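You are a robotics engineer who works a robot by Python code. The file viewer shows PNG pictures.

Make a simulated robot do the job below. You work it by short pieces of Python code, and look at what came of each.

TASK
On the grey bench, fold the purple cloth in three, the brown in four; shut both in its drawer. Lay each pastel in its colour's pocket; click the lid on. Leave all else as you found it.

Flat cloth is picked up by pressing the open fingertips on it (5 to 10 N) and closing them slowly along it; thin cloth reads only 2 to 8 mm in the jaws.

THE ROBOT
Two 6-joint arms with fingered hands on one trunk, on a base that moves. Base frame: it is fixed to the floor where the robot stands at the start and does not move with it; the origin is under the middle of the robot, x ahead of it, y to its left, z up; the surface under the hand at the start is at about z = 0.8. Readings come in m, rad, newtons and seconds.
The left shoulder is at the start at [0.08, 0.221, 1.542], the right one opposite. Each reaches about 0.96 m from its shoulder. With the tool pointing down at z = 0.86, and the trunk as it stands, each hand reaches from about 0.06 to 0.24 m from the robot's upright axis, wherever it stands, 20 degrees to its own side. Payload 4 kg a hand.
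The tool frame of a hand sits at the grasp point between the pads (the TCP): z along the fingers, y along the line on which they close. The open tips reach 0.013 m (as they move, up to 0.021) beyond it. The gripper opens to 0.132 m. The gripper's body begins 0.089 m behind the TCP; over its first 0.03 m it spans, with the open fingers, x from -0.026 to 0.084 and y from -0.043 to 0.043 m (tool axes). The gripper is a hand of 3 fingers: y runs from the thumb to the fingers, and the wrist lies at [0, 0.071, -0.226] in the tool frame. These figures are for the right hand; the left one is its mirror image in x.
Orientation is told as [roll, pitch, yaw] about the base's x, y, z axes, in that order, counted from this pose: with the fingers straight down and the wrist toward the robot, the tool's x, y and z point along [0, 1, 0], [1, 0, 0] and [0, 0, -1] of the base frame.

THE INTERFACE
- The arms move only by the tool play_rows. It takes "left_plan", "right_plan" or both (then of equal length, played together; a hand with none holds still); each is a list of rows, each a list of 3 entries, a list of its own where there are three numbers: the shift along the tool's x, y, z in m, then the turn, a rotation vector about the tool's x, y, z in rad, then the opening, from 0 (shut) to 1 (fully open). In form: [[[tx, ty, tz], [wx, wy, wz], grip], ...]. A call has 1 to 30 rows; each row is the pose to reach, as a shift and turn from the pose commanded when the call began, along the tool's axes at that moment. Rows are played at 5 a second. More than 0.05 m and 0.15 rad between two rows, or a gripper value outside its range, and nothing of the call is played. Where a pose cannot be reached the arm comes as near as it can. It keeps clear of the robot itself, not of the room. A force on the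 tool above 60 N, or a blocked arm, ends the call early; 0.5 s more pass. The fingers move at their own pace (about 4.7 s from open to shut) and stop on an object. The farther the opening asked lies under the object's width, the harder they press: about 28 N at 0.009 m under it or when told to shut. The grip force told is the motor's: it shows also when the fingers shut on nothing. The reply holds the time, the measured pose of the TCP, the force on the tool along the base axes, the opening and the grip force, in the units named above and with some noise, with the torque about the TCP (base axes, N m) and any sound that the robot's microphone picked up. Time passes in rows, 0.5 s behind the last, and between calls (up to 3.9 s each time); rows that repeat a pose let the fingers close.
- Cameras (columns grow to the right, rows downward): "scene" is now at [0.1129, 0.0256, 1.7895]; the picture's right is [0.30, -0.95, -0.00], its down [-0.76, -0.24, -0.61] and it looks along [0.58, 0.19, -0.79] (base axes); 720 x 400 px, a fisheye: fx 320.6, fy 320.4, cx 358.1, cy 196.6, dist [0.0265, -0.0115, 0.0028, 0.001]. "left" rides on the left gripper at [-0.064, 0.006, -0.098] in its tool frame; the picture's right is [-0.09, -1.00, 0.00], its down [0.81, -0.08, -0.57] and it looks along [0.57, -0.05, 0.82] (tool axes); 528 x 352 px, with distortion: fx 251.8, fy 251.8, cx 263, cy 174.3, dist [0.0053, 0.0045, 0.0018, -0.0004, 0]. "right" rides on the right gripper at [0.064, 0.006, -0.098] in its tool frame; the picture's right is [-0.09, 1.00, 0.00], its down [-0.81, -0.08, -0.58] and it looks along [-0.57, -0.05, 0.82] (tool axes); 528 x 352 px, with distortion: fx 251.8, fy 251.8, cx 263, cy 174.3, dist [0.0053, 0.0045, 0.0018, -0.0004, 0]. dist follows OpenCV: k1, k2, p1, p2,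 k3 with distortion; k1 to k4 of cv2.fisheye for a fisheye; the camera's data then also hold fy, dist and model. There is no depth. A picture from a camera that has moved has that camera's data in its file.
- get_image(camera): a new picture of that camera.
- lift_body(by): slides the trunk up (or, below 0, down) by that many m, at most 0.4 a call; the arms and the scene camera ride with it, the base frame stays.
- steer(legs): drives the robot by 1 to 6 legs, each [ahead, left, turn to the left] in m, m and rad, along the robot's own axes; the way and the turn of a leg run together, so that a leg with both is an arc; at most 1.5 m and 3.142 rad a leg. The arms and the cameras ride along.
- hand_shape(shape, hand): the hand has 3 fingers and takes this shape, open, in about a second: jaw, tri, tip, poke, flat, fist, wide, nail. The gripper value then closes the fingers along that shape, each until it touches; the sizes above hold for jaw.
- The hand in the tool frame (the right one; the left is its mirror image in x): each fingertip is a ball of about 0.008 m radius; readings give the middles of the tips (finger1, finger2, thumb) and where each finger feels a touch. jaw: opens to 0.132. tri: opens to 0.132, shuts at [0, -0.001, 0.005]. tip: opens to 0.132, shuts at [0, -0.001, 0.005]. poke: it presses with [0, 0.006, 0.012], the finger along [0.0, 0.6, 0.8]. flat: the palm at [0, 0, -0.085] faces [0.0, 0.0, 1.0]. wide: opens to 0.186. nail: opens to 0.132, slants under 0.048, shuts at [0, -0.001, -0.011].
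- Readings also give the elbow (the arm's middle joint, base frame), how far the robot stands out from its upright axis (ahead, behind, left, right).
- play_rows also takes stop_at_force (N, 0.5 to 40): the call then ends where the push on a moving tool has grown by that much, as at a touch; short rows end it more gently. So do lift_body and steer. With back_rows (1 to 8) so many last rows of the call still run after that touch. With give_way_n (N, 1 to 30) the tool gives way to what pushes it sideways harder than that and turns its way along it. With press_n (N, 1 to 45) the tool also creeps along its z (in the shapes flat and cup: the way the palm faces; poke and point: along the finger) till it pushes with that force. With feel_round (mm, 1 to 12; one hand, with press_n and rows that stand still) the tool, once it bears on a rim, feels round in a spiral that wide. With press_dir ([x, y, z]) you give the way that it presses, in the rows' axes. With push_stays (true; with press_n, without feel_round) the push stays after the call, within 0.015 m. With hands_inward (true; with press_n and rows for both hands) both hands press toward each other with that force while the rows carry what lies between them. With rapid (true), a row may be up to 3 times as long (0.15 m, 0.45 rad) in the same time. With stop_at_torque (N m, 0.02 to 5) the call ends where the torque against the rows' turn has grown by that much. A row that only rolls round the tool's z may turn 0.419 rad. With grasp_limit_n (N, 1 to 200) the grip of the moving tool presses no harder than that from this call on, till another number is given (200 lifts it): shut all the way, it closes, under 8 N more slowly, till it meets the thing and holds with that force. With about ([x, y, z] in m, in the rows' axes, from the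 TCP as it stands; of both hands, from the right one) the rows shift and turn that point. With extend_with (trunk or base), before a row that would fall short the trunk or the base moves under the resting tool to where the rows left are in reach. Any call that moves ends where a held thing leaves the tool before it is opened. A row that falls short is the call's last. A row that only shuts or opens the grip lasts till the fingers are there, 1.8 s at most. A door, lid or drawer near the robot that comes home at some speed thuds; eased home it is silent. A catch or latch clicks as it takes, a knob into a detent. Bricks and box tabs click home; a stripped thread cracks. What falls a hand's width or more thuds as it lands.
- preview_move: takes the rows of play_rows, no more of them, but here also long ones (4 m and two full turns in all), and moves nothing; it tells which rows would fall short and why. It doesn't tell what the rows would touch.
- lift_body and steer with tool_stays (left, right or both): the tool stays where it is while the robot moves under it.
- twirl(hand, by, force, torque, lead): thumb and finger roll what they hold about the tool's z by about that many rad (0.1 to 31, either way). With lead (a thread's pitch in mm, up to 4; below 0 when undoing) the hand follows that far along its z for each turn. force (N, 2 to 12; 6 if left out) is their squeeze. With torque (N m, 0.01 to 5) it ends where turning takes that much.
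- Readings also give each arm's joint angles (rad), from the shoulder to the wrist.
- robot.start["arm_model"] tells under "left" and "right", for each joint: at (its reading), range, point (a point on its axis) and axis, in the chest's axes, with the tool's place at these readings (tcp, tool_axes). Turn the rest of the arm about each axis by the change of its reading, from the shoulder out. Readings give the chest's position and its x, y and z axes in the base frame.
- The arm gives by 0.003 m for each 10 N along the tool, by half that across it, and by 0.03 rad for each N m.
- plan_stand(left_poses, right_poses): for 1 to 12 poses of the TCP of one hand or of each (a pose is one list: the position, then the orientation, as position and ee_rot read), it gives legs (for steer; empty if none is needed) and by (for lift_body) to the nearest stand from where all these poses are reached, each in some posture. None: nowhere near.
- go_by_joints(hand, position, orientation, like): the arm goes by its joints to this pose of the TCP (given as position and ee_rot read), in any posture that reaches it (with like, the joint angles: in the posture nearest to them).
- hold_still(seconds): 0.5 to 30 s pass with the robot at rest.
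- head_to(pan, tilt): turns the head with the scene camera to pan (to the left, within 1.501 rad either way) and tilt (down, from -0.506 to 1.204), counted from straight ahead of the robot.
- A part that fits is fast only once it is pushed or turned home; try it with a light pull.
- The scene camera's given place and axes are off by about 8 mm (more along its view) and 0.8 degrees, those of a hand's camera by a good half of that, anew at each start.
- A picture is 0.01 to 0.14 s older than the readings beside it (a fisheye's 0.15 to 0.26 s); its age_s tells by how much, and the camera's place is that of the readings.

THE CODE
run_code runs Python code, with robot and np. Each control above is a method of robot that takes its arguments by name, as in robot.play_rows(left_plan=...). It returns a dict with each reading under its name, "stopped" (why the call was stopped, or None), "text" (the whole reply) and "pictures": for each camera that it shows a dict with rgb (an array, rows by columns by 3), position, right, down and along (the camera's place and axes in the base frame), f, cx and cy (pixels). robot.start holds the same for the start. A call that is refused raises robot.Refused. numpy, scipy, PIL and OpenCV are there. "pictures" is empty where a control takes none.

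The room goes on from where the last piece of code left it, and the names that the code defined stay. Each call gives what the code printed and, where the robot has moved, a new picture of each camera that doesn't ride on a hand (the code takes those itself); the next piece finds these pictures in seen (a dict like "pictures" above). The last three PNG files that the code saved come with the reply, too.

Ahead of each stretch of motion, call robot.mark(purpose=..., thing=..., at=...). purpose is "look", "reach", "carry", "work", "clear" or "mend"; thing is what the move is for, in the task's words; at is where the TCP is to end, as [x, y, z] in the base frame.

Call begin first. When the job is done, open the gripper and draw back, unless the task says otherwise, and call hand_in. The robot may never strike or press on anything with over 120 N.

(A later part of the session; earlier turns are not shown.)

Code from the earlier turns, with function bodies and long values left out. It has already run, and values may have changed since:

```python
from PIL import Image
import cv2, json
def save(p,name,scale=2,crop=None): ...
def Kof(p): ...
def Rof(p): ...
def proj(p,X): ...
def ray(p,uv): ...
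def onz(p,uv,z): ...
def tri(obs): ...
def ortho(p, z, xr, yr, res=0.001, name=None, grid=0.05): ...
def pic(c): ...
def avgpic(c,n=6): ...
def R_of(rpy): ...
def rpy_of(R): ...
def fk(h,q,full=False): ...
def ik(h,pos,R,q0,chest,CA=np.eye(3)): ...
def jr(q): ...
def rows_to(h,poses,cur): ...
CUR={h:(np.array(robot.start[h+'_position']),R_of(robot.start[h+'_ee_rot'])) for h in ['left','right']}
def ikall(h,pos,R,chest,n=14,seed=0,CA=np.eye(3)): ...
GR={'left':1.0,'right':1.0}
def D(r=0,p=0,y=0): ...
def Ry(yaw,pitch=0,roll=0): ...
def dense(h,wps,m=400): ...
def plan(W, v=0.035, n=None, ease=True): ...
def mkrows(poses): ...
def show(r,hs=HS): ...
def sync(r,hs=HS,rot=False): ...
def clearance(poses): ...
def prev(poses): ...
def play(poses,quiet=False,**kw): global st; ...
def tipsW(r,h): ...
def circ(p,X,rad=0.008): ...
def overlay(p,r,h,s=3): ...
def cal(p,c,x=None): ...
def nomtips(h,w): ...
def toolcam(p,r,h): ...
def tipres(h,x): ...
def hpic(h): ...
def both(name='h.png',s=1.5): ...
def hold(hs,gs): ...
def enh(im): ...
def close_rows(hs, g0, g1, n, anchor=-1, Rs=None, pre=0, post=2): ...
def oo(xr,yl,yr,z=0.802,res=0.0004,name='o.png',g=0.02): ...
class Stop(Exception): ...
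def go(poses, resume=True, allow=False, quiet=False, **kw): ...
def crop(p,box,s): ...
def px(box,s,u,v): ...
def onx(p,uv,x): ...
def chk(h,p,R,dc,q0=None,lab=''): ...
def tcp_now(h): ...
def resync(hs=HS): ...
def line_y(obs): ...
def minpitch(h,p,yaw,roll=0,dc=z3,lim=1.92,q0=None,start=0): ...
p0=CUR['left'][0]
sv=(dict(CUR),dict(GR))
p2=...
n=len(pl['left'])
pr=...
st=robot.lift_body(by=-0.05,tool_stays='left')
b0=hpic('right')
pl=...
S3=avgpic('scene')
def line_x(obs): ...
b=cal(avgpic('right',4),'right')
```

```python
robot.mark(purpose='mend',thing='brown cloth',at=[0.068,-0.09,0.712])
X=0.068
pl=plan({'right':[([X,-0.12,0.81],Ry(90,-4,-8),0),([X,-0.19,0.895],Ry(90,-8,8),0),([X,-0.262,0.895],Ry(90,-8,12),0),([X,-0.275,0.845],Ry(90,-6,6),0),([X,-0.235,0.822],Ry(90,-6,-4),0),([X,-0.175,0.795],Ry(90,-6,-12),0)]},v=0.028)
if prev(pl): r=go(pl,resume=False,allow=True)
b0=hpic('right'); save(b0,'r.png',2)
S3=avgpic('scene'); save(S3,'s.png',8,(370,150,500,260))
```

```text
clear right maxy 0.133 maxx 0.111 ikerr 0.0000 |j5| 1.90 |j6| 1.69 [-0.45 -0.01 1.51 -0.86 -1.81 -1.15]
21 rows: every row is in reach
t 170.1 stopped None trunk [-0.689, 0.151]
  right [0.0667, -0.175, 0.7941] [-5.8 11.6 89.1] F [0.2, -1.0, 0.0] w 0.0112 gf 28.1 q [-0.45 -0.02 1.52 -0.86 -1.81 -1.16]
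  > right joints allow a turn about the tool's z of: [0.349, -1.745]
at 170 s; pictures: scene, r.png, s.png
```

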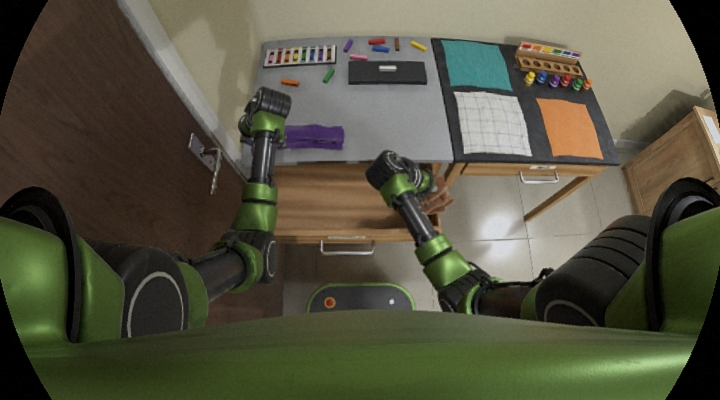

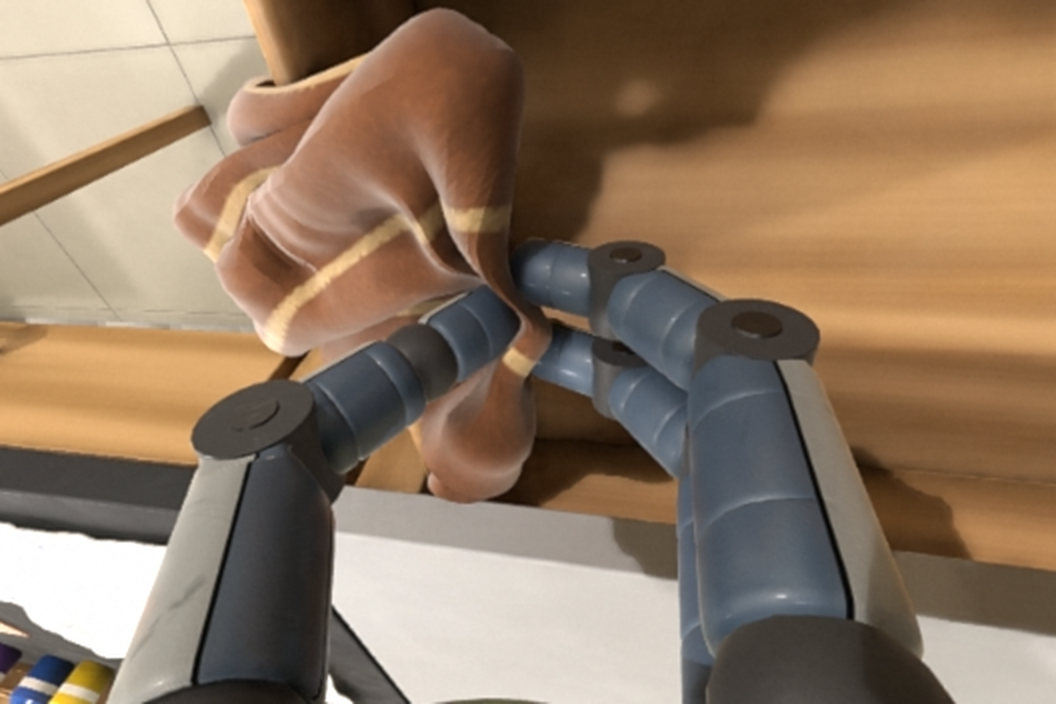

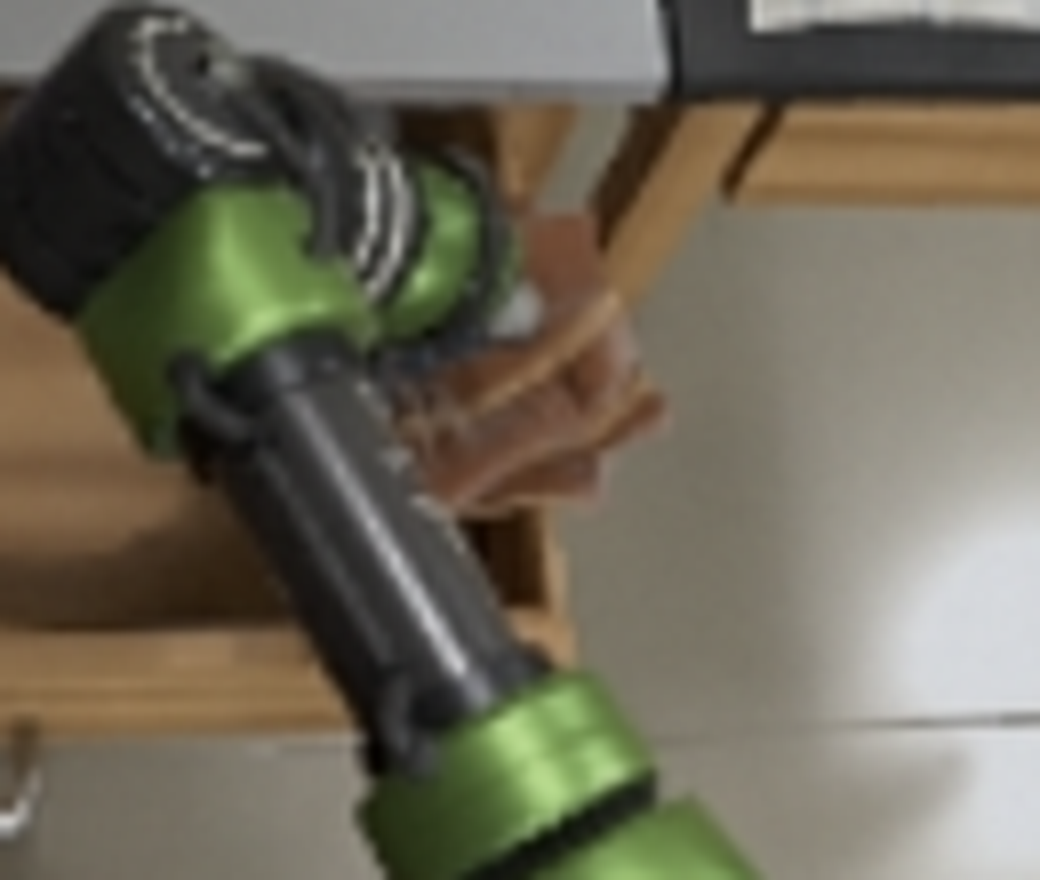

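```python
robot.mark(purpose='carry',thing='brown cloth',at=[0.068,-0.088,0.708])
pl=plan({'right':[([X,-0.135,0.768],Ry(90,-5,-16),0),([X,-0.108,0.742],Ry(90,-4,-19),0),([X,-0.086,0.708],Ry(90,-3,-21),0)]},n=14)
if prev(pl): r=go(pl,resume=False,allow=True)
b0=hpic('right'); save(b0,'r.png',2)
S3=avgpic('scene'); save(S3,'s.png',10,(350,165,450,245))
```

```text
clear right maxy 0.116 maxx 0.113 ikerr 0.0000 |j5| 1.87 |j6| 1.15 [-0.68 0.39 0.63 -0.79 -1.77 -0.70]
14 rows: every row is in reach
t 173.3 stopped None trunk [-0.689, 0.151]
  right [0.0658, -0.0858, 0.7077] [-2.9 20.7 89.3] F [0.3, -0.7, 0.6] w 0.0112 gf 27.3 q [-0.69 0.36 0.69 -0.79 -1.78 -0.72]
  > right joints allow a turn about the tool's z of: [4.014, -2.094]
at 173 s; pictures: scene, r.png, s.png
```

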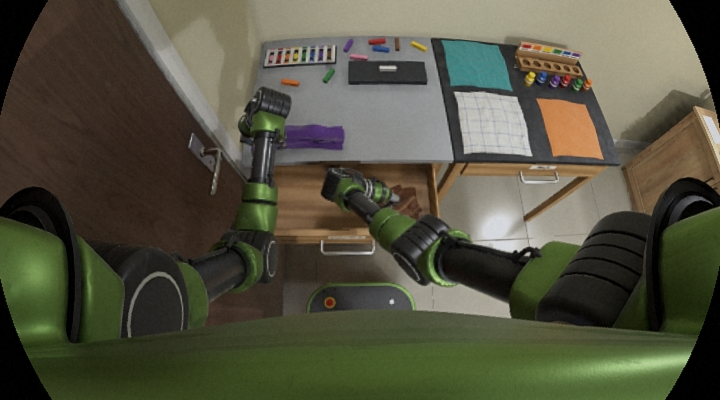

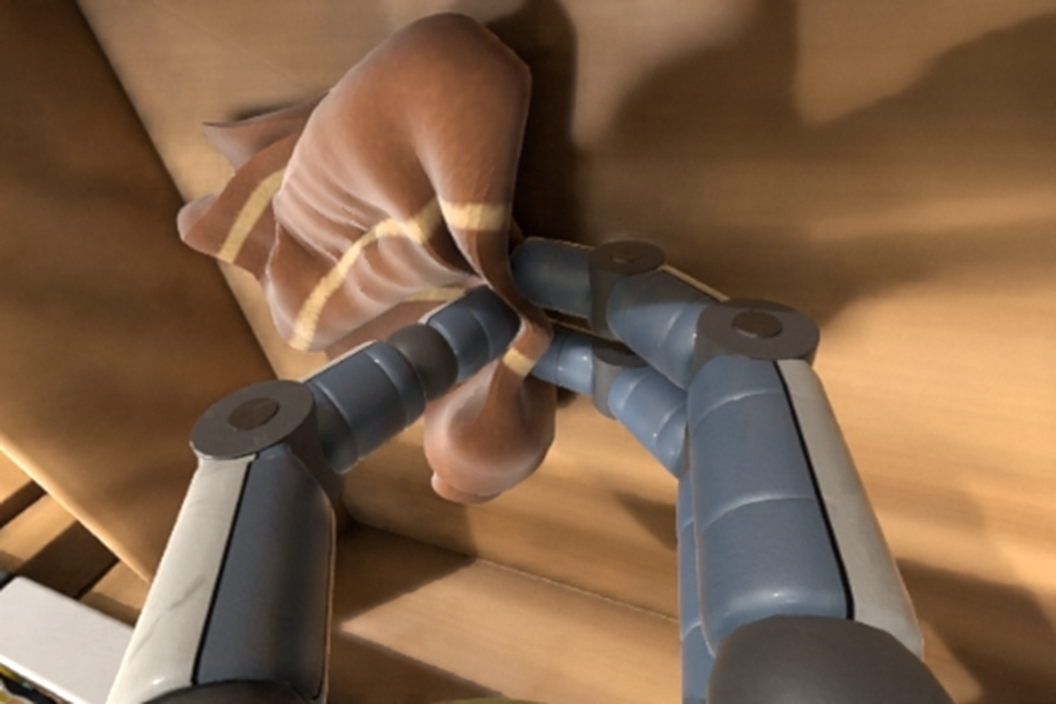

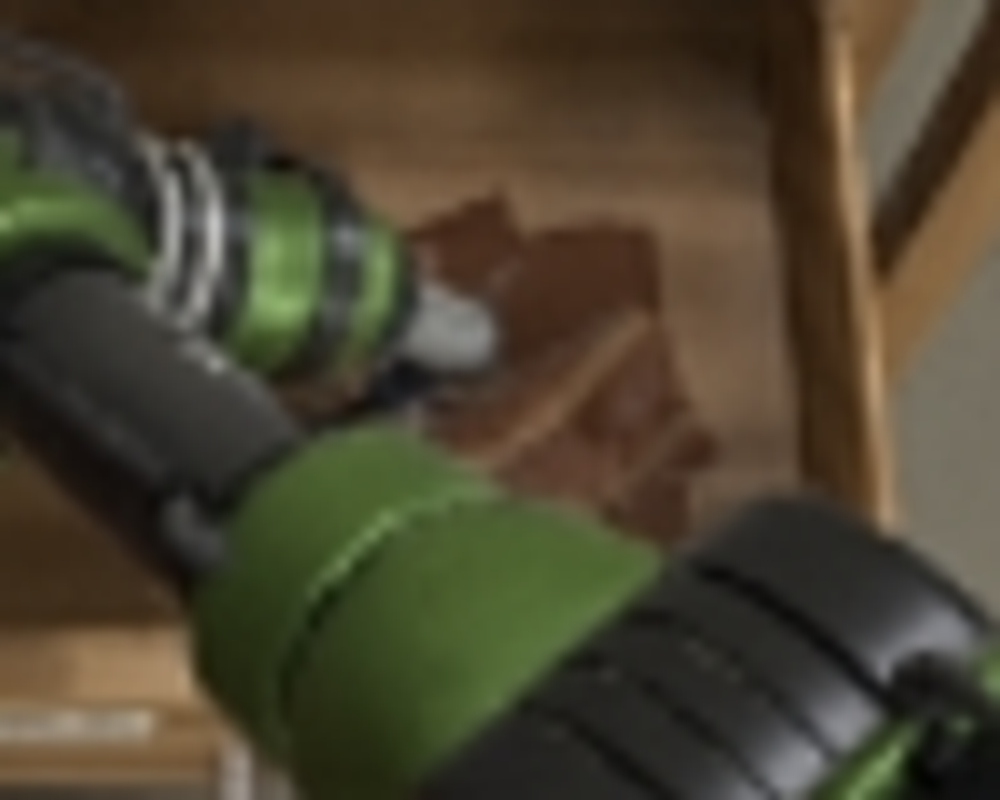

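```python
robot.mark(purpose='clear',thing='brown cloth',at=[0.068,-0.06,0.80])
p0,R=CUR['right']
seq=[([0,0.001,0.001],0.1),([0,0.003,0.002],0.15),([0,0.006,0.003],0.19),([0,0.01,0.004],0.23),([0,0.016,0.005],0.27),([0,0.025,0.007],0.3),([0,0.035,0.011],0.3),([0,0.045,0.02],0.3),([0,0.05,0.04],0.3),([0,0.05,0.07],0.3),([0,0.045,0.095],0.3)]
pl={'right':[(p0+d,Ry(90,-4,-21+1.9*i),g) for i,(d,g) in enumerate(seq)]}
if prev(pl): r=go(pl)
b0=cal(avgpic('right',3),'right'); save(b0,'r.png',2); ortho(b0,0.69,(-0.04,0.18),(-0.26,0.0),0.0003,'o.png',0.02)
S3=avgpic('scene'); save(S3,'s.png',10,(350,165,450,245))
```

```text
clear right maxy 0.117 maxx 0.110 ikerr 0.0000 |j5| 1.92 |j6| 1.01 [-0.65 0.14 1.41 -0.65 -1.92 -1.01]
11 rows: every row is in reach
t 175.9 stopped None trunk [-0.689, 0.151]
  right [0.0658, -0.0408, 0.8038] [-3.7  1.6 90.1] F [0.1, -0.4, -0.2] w 0.0392 gf 0.0 q [-0.65 0.12 1.44 -0.64 -1.93 -1.02]
  > right joints allow a turn about the tool's z of: [0.175, -1.92]
at 176 s; pictures: scene, r.png, o.png, s.png
```

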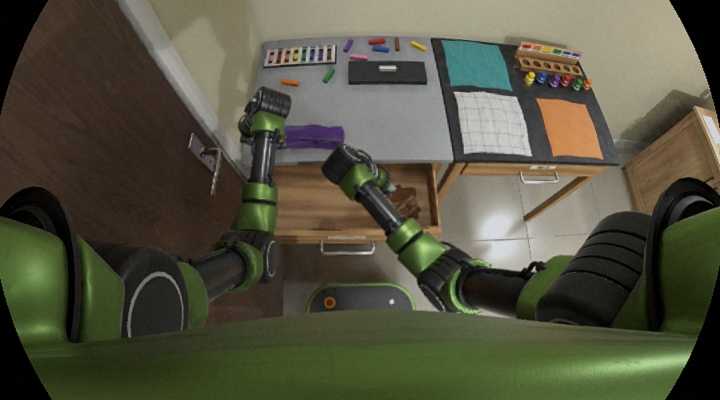

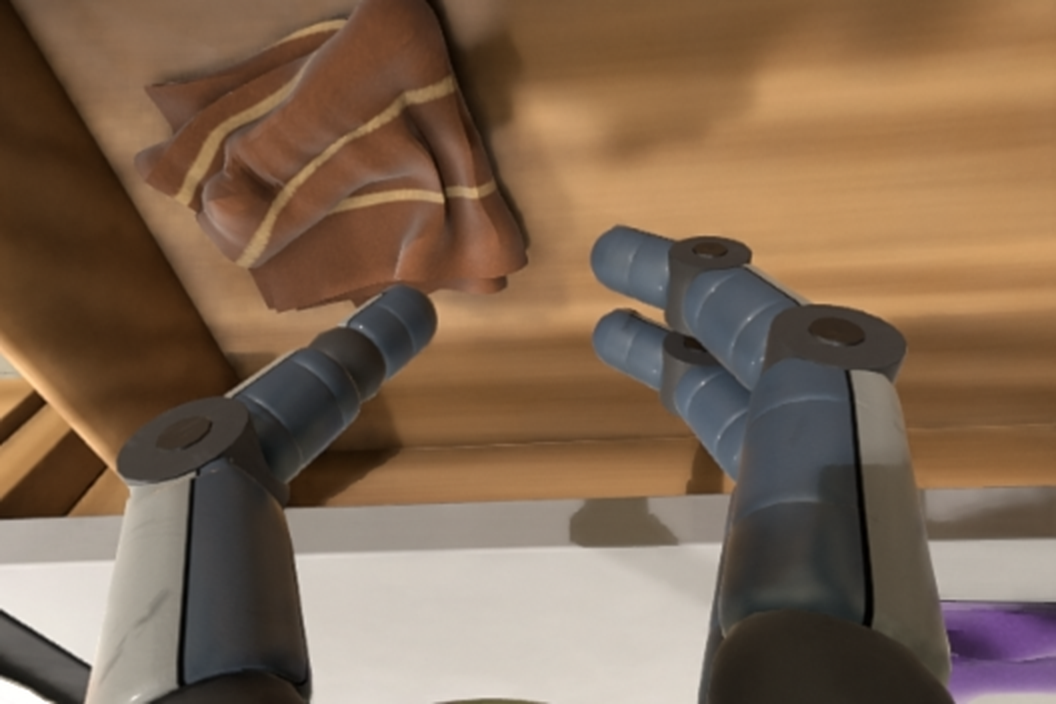

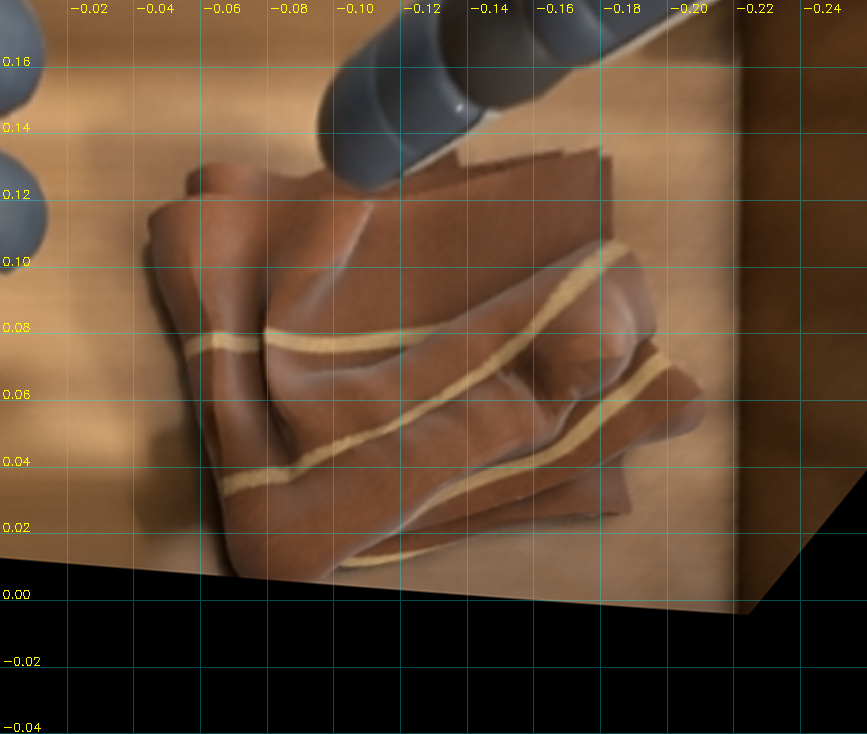

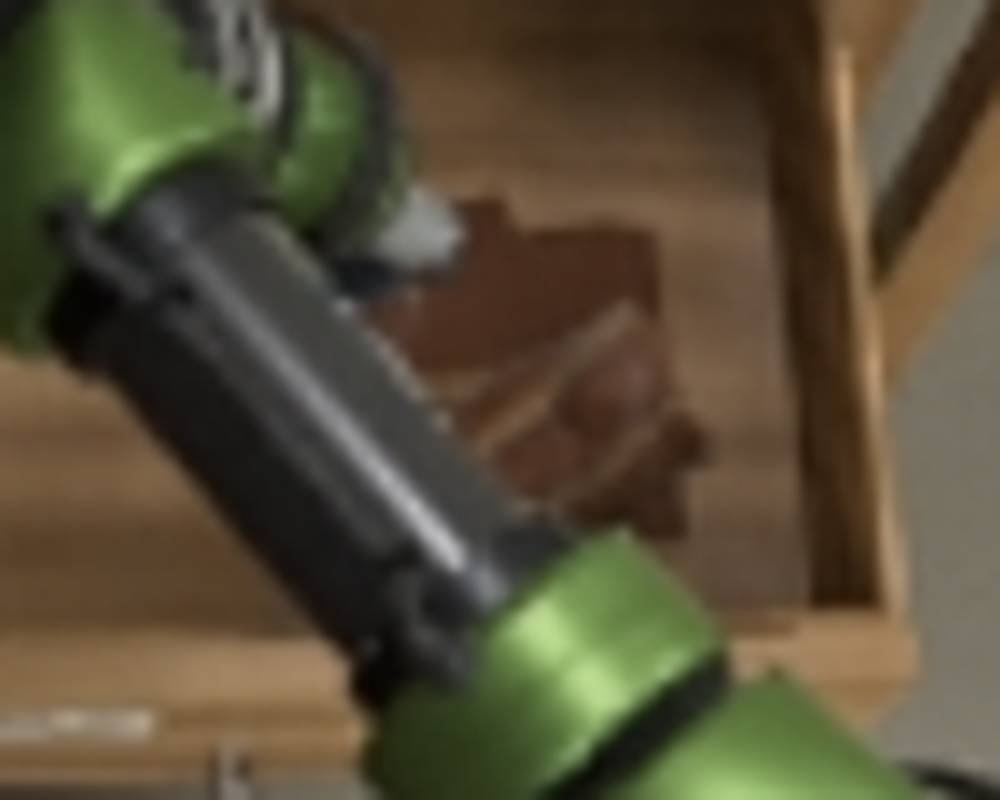

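```python
Bq=b0
robot.mark(purpose='mend',thing='brown cloth',at=[0.095,-0.16,0.745])
pl=plan({'right':[([0.08,-0.105,0.785],Ry(48,-14),0.2),([0.092,-0.16,0.745],Ry(8,-2),0.14)]},v=0.035)
if prev(pl): r=go(pl)
b0=cal(avgpic('right',3),'right'); save(b0,'r.png',2); ortho(b0,0.69,(-0.04,0.18),(-0.26,0.0),0.0003,'o.png',0.02)
```

```text
clear right maxy 0.091 maxx 0.208 ikerr 0.0066 |j5| 2.01 |j6| 1.00 [-0.16 0.23 1.12 0.01 -2.01 0.02]
18 rows: right hand would fall short: row 12, 13, 14, 15, 16, 17, 18 (row 12: joint 5 at its end (1 is at the shoulder); short by 0.004 m and 0.052 rad; the last pose is in reach with the trunk moved by 0.05 m; with extend_with the robot looks for a place from which the rows are in reach)
at 176 s; pictures: scene, r.png, o.png
```

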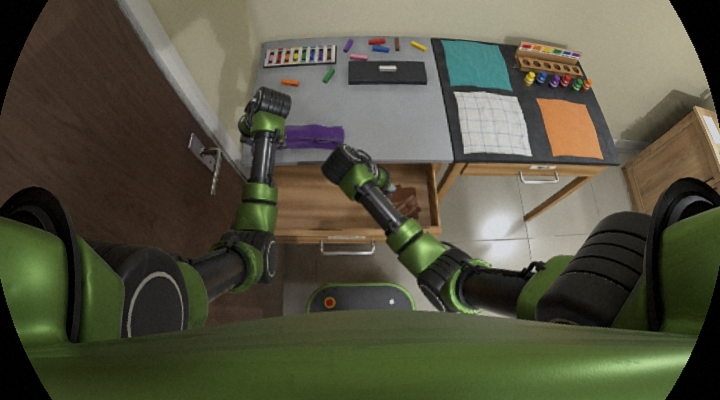

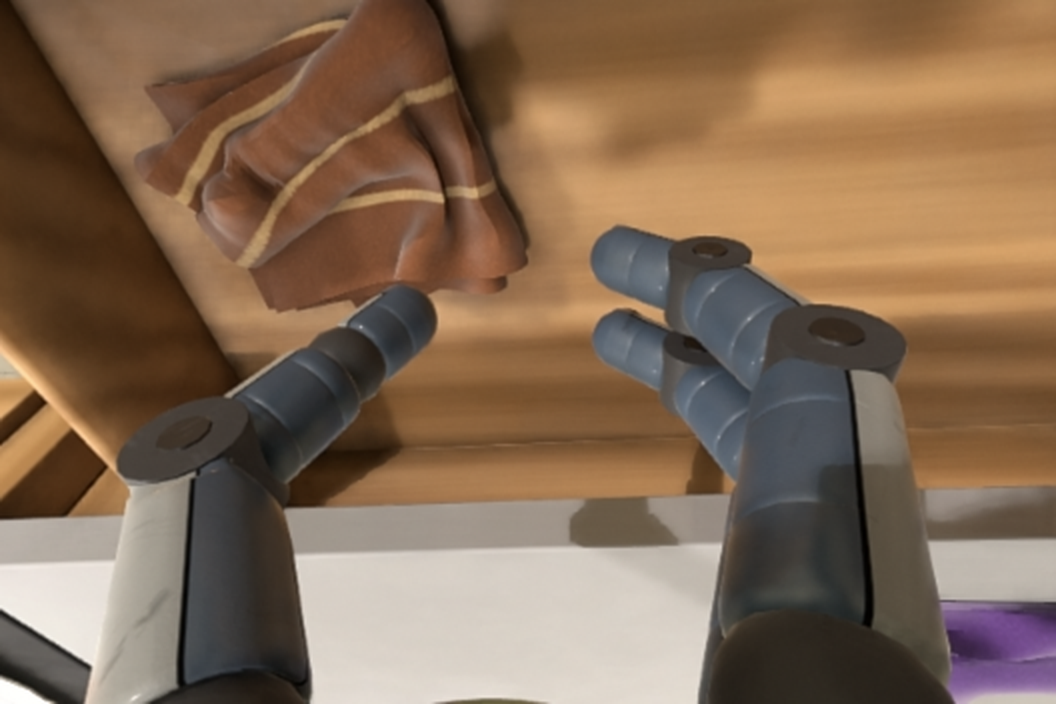

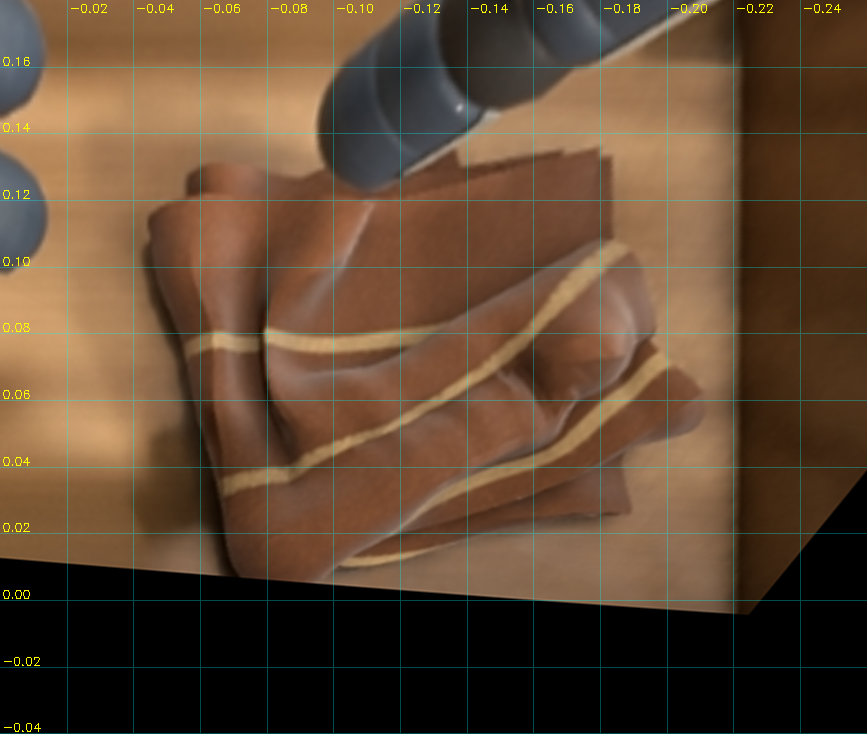

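```python
pl=plan({'right':[([0.08,-0.105,0.785],Ry(48,-16),0.2),([0.092,-0.16,0.745],Ry(8,-11),0.14)]},v=0.035)
if prev(pl): r=go(pl)
Bq2=cal(avgpic('right',3),'right'); save(Bq2,'r.png',2); ortho(Bq2,0.69,(-0.04,0.18),(-0.26,0.0),0.0003,'o.png',0.02)
```

```text
clear right maxy 0.091 maxx 0.173 ikerr 0.0000 |j5| 1.96 |j6| 1.00 [-0.17 0.12 1.30 -0.01 -1.93 0.04]
18 rows: every row is in reach
t 180.1 stopped None trunk [-0.689, 0.151]
  right [0.0904, -0.1601, 0.7444] [ -1.5 -10.5   8.6] F [0.4, -0.9, 0.7] w 0.0191 gf 0.0 q [-0.17 0.11 1.31 -0.01 -1.93 0.03]
  > right joints allow a turn about the tool's z of: [2.967, -3.142]
at 180 s; pictures: scene, r.png, o.png
```

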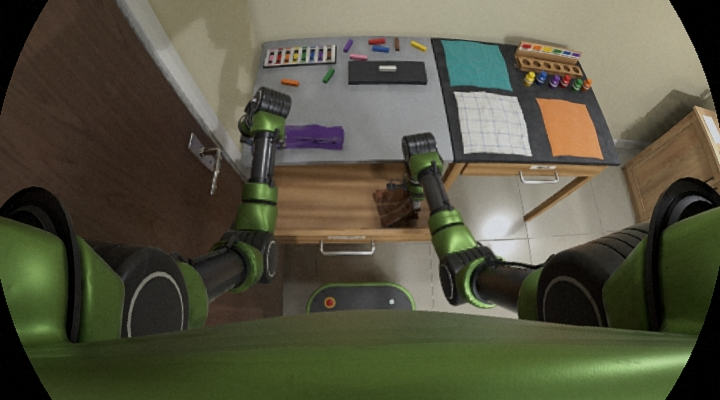

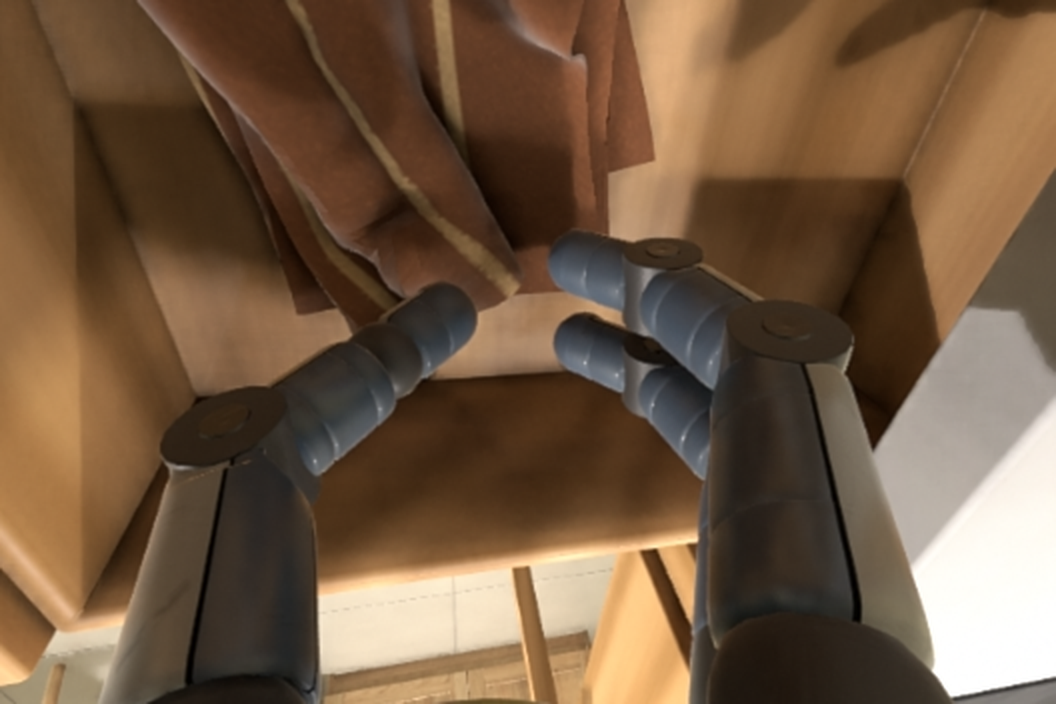

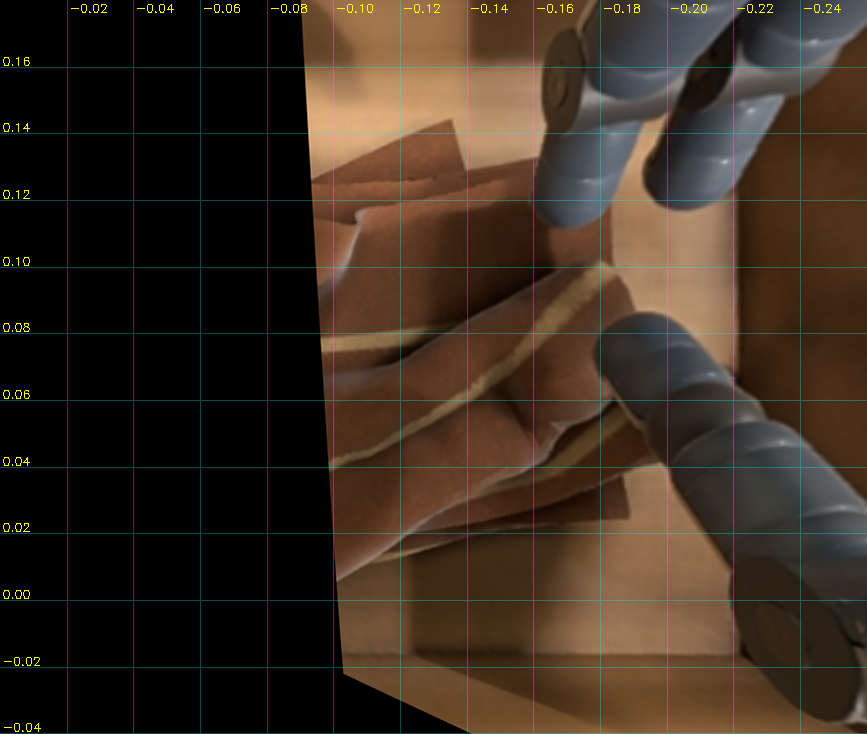

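```python
robot.mark(purpose='work',thing='brown cloth',at=[0.075,-0.165,0.70])
pl=plan({'right':[([0.1,-0.16,0.712],Ry(8,-0.5),0.14)]},n=5)
if prev(pl):
    r=go(pl,stop_at_force=6,allow=True)
    r=go(hold(['right'],[0.14]*7),press_n=7); print(r['right_torque'],r['right_fingertips'])
    b0=hpic('right'); save(b0,'r.png',2)
```

```text
clear right maxy -0.070 maxx 0.223 ikerr 0.0000 |j5| 1.93 |j6| 0.04 [-0.16 0.33 0.87 0.01 -1.90 0.01]
5 rows: every row is in reach
t 181.9 stopped None trunk [-0.689, 0.151]
  right [0.0988, -0.1596, 0.7121] [ 0.  -0.5  8.2] F [0.0, -0.3, 0.1] w 0.0191 gf 0.1 q [-0.15 0.31 0.91 0.01 -1.91 0.01]
  > right joints allow a turn about the tool's z of: [2.967, -2.967]
t 183.7 stopped None trunk [-0.689, 0.151]
  right [0.0987, -0.1597, 0.6959] [ 0.1 -0.5  8.2] F [-0.1, -0.5, 0.1] w 0.0191 gf 0.1 q [-0.15 0.35 0.81 0.01 -1.84 0.01]
  > left_mean force: [0.55, -0.16, -0.54]
  > right_mean force: [0.31, -0.57, -0.08]
  > right joints allow a turn about the tool's z of: [2.967, -2.967]
[0.06, 0.0, -0.01] [[0.0118, 0.017, 0.0062], [-0.0127, 0.0172, 0.0044], [-0.0003, -0.018, 0.0045]]
at 184 s; pictures: scene, r.png
```

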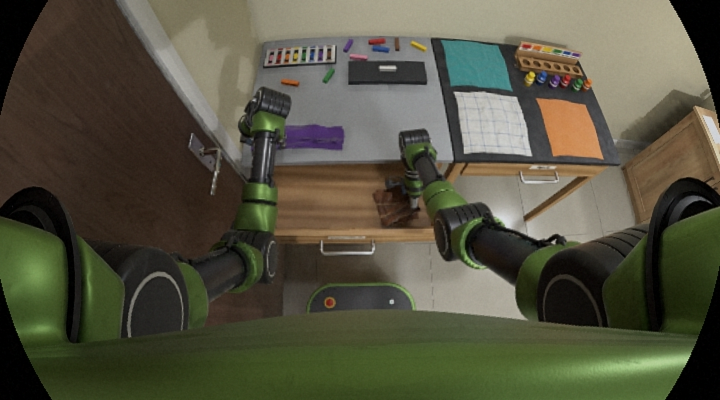

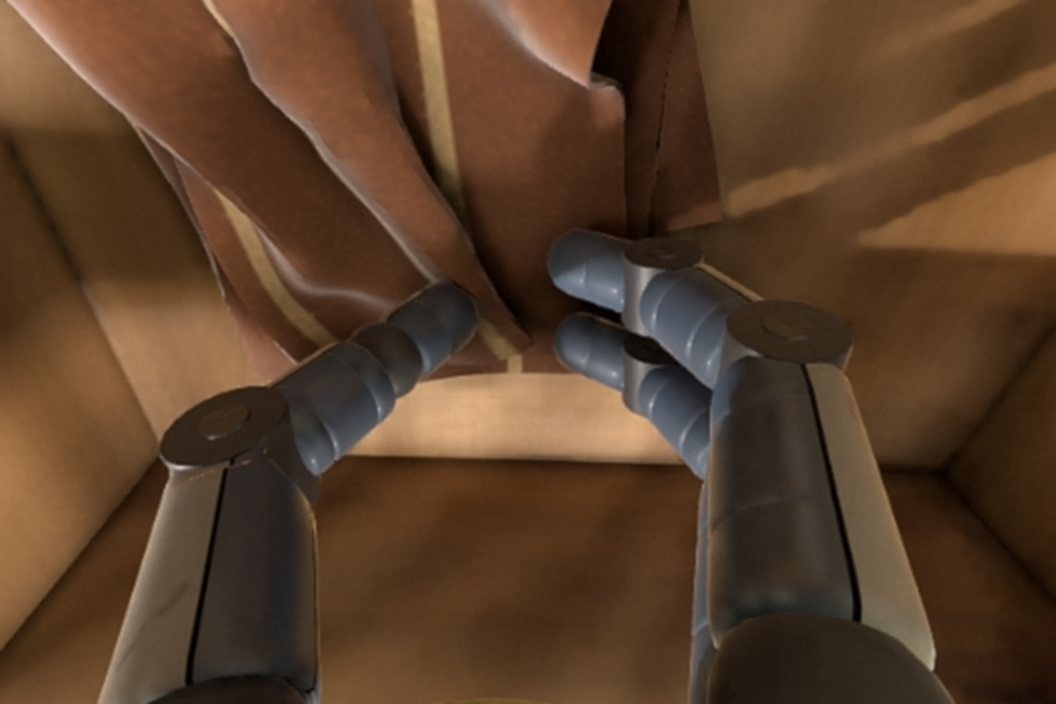

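```python
r=go(hold(['right'],[0.14]*8),press_n=7); print(r['right_torque'],r['right_fingertips'])
b0=hpic('right'); save(b0,'r.png',2)
```

```text
t 185.9 stopped None trunk [-0.689, 0.151]
  right [0.0985, -0.1595, 0.6916] [ 0.  -0.4  8.2] F [-0.8, -1.3, 8.0] w 0.0205 gf 0.1 q [-0.15 0.36 0.77 0.01 -1.82 0.01]
  > left_mean force: [0.63, -0.15, -0.55]
  > right_mean force: [-0.11, -1.02, 5.03]
  > right joints allow a turn about the tool's z of: [2.967, -2.967]
[0.02, 0.07, 0.02] [[0.0123, 0.018, 0.0048], [-0.0127, 0.0172, 0.0044], [0.0002, -0.0194, 0.0045]]
at 186 s; pictures: scene, r.png
```

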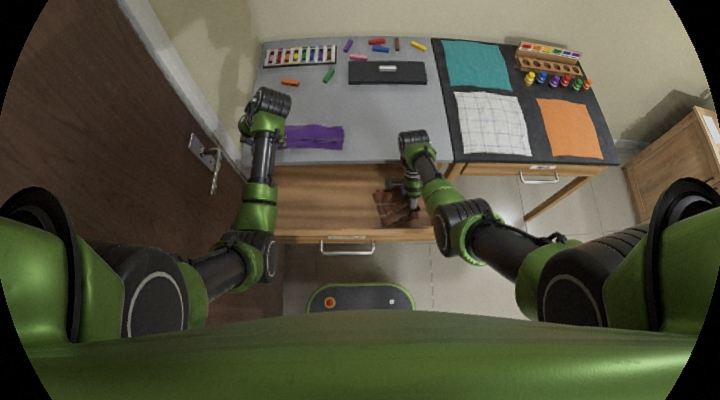

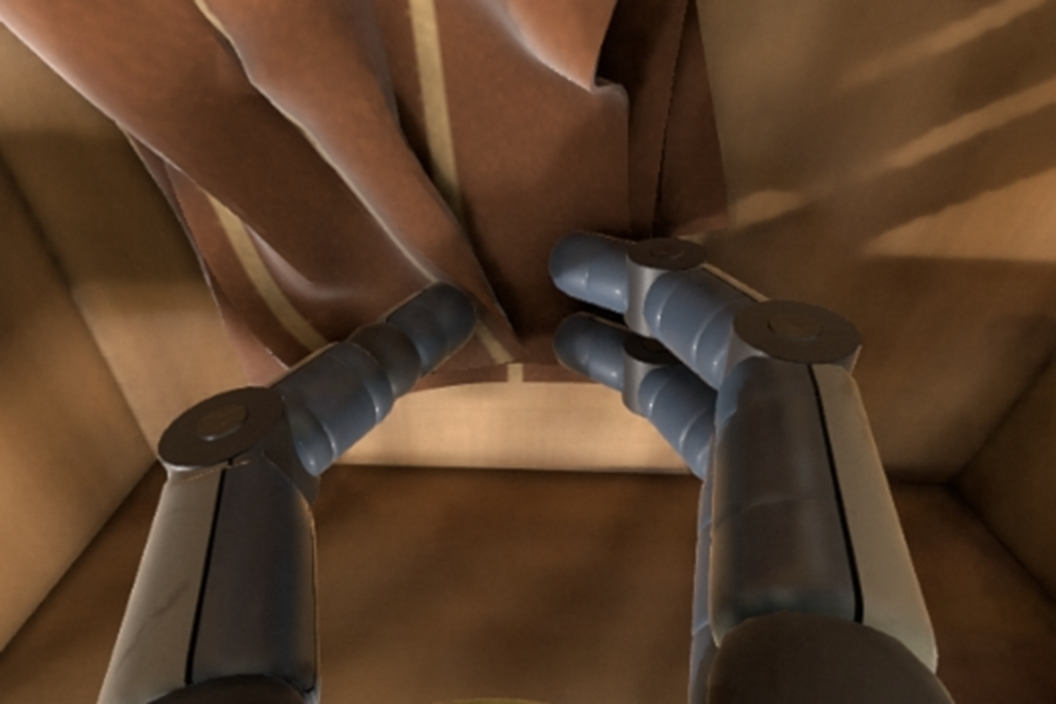

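```python
r=go(close_rows(['right'],0.14,0.52,14,+1,{'right':Ry(8,-0.2)},post=1),press_n=7); print(r['right_torque'],r['right_fingertips'])
b0=hpic('right'); save(b0,'r.png',2)
S3=avgpic('scene'); save(S3,'s.png',10,(350,165,450,245))
```

```text
t 189.5 stopped None trunk [-0.689, 0.151]
  right [0.0747, -0.1632, 0.6905] [ 0.1 -0.3  8.2] F [0.7, -1.2, 6.4] w 0.0695 gf 0.0 q [-0.15 0.27 0.90 0.01 -1.86 0.01]
  > right joints allow a turn about the tool's z of: [2.967, -2.967]
[0.1, -0.13, -0.04] [[0.0128, 0.042, 0.0047], [-0.0122, 0.0442, 0.0058], [0.0, -0.0438, 0.0041]]
at 190 s; pictures: scene, r.png, s.png
```

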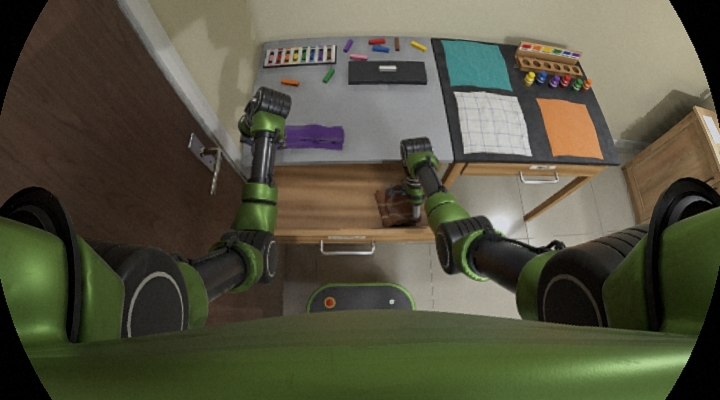

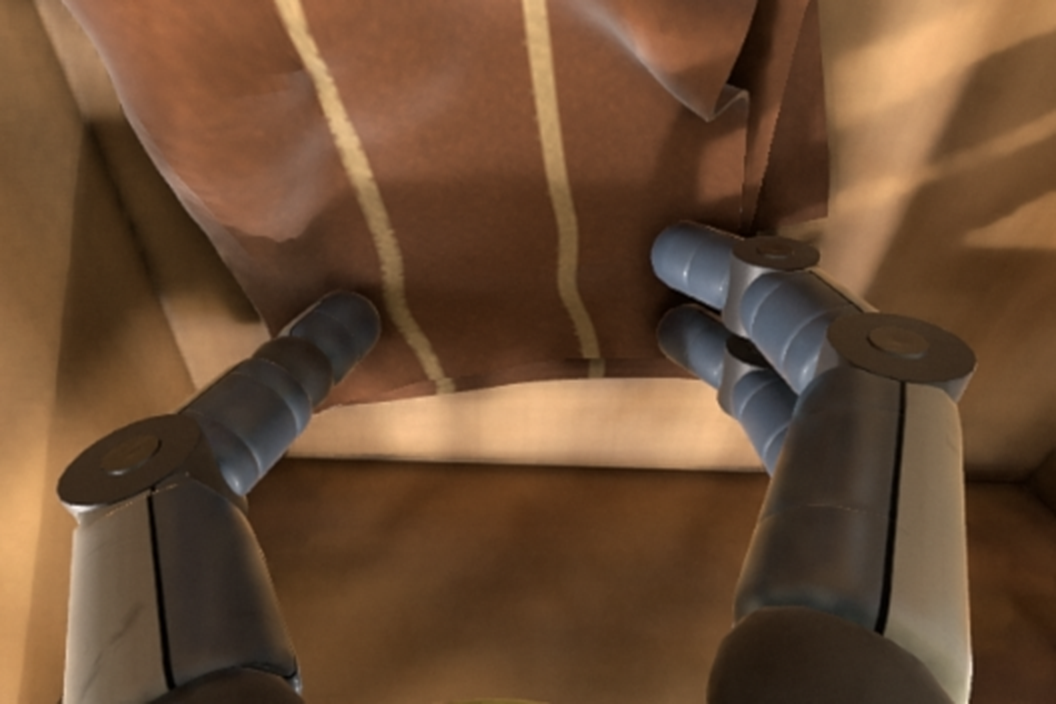

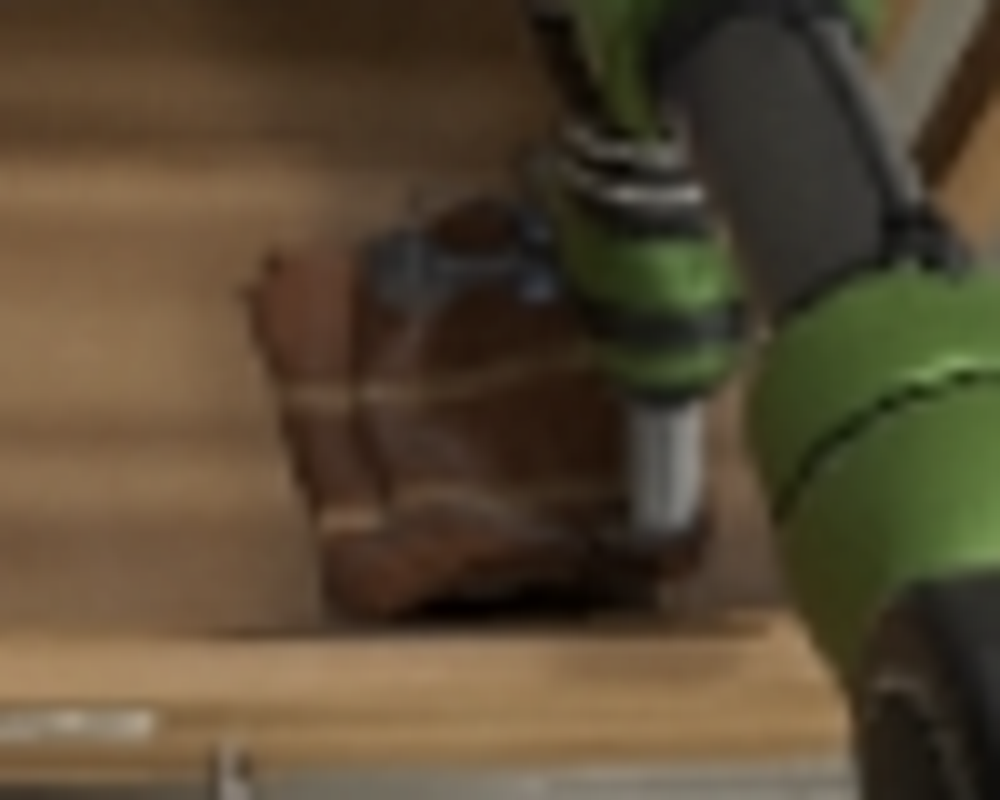

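```python
robot.mark(purpose='clear',thing='brown cloth',at=[0.07,-0.12,0.80])
pl=plan({'right':[([0.075,-0.162,0.73],Ry(6,-7),0.52),([0.06,-0.13,0.80],Ry(-25,-21),0.5)]},v=0.03)
if prev(pl): r=go(pl)
Bq3=cal(avgpic('right',3),'right'); save(Bq3,'r.png',2)
robot.mark(purpose='reach',thing='purple cloth',at=[0.268,0.097,0.826])
pl=plan({'right':[([0.09,-0.04,0.87],Ry(-60,-17),0.5),([0.262,0.097,0.875],Ry(-90,-2),0.5)],'left':[([0.23,0.28,0.873],Ry(-90,-4),0.5),([0.262,0.292,0.875],Ry(-90,0),0.5)]},v=0.04)
if prev(pl):
    r=go(pl)
    S3=avgpic('scene'); ortho(S3,0.69,(-0.06,0.2),(-0.28,0.05),0.0003,'o.png',0.02)
    a,b=both()
```

```text
clear right maxy -0.049 maxx 0.194 ikerr 0.0000 |j5| 1.97 |j6| 0.61 [-0.18 -0.12 1.72 0.33 -1.82 0.61]
10 rows: every row is in reach
t 192.0 stopped None trunk [-0.689, 0.151]
  right [0.0594, -0.1304, 0.7983] [  9.  -18.5 -26.4] F [0.7, -2.3, 0.1] w 0.067 gf 0.2 q [-0.18 -0.13 1.73 0.33 -1.82 0.61]
  > right joints allow a turn about the tool's z of: [2.094, -3.665]
 clear right maxy 0.111 maxx 0.348 ikerr 0.0000 |j5| 1.83 |j6| 1.84 [-0.43 0.66 0.83 0.66 -1.21 1.83]
 clear left maxy 0.306 maxx 0.317 ikerr 0.0000 |j5| 1.62 |j6| 1.60 [0.00 0.49 1.12 -0.70 -1.60 -1.60]
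14 rows: every row is in reach
t 195.3 stopped None trunk [-0.689, 0.151]
  right [0.2596, 0.0978, 0.8727] [  1.7   0.2 -89.7] F [0.2, -1.1, -0.2] w 0.067 gf 0.1 q [-0.43 0.64 0.87 0.66 -1.23 1.84]
  left [0.261, 0.2917, 0.8743] [ -0.3   0.  -90. ] F [0.7, -0.5, -0.5] w 0.0644 gf 0.0 q [0.00 0.47 1.16 -0.70 -1.62 -1.61]
  > left joints allow a turn about the tool's z of: [1.222, -0.873]
  > right joints allow a turn about the tool's z of: [0.873, -0.524]
at 195 s; pictures: scene, r.png, o.png, h.png
```

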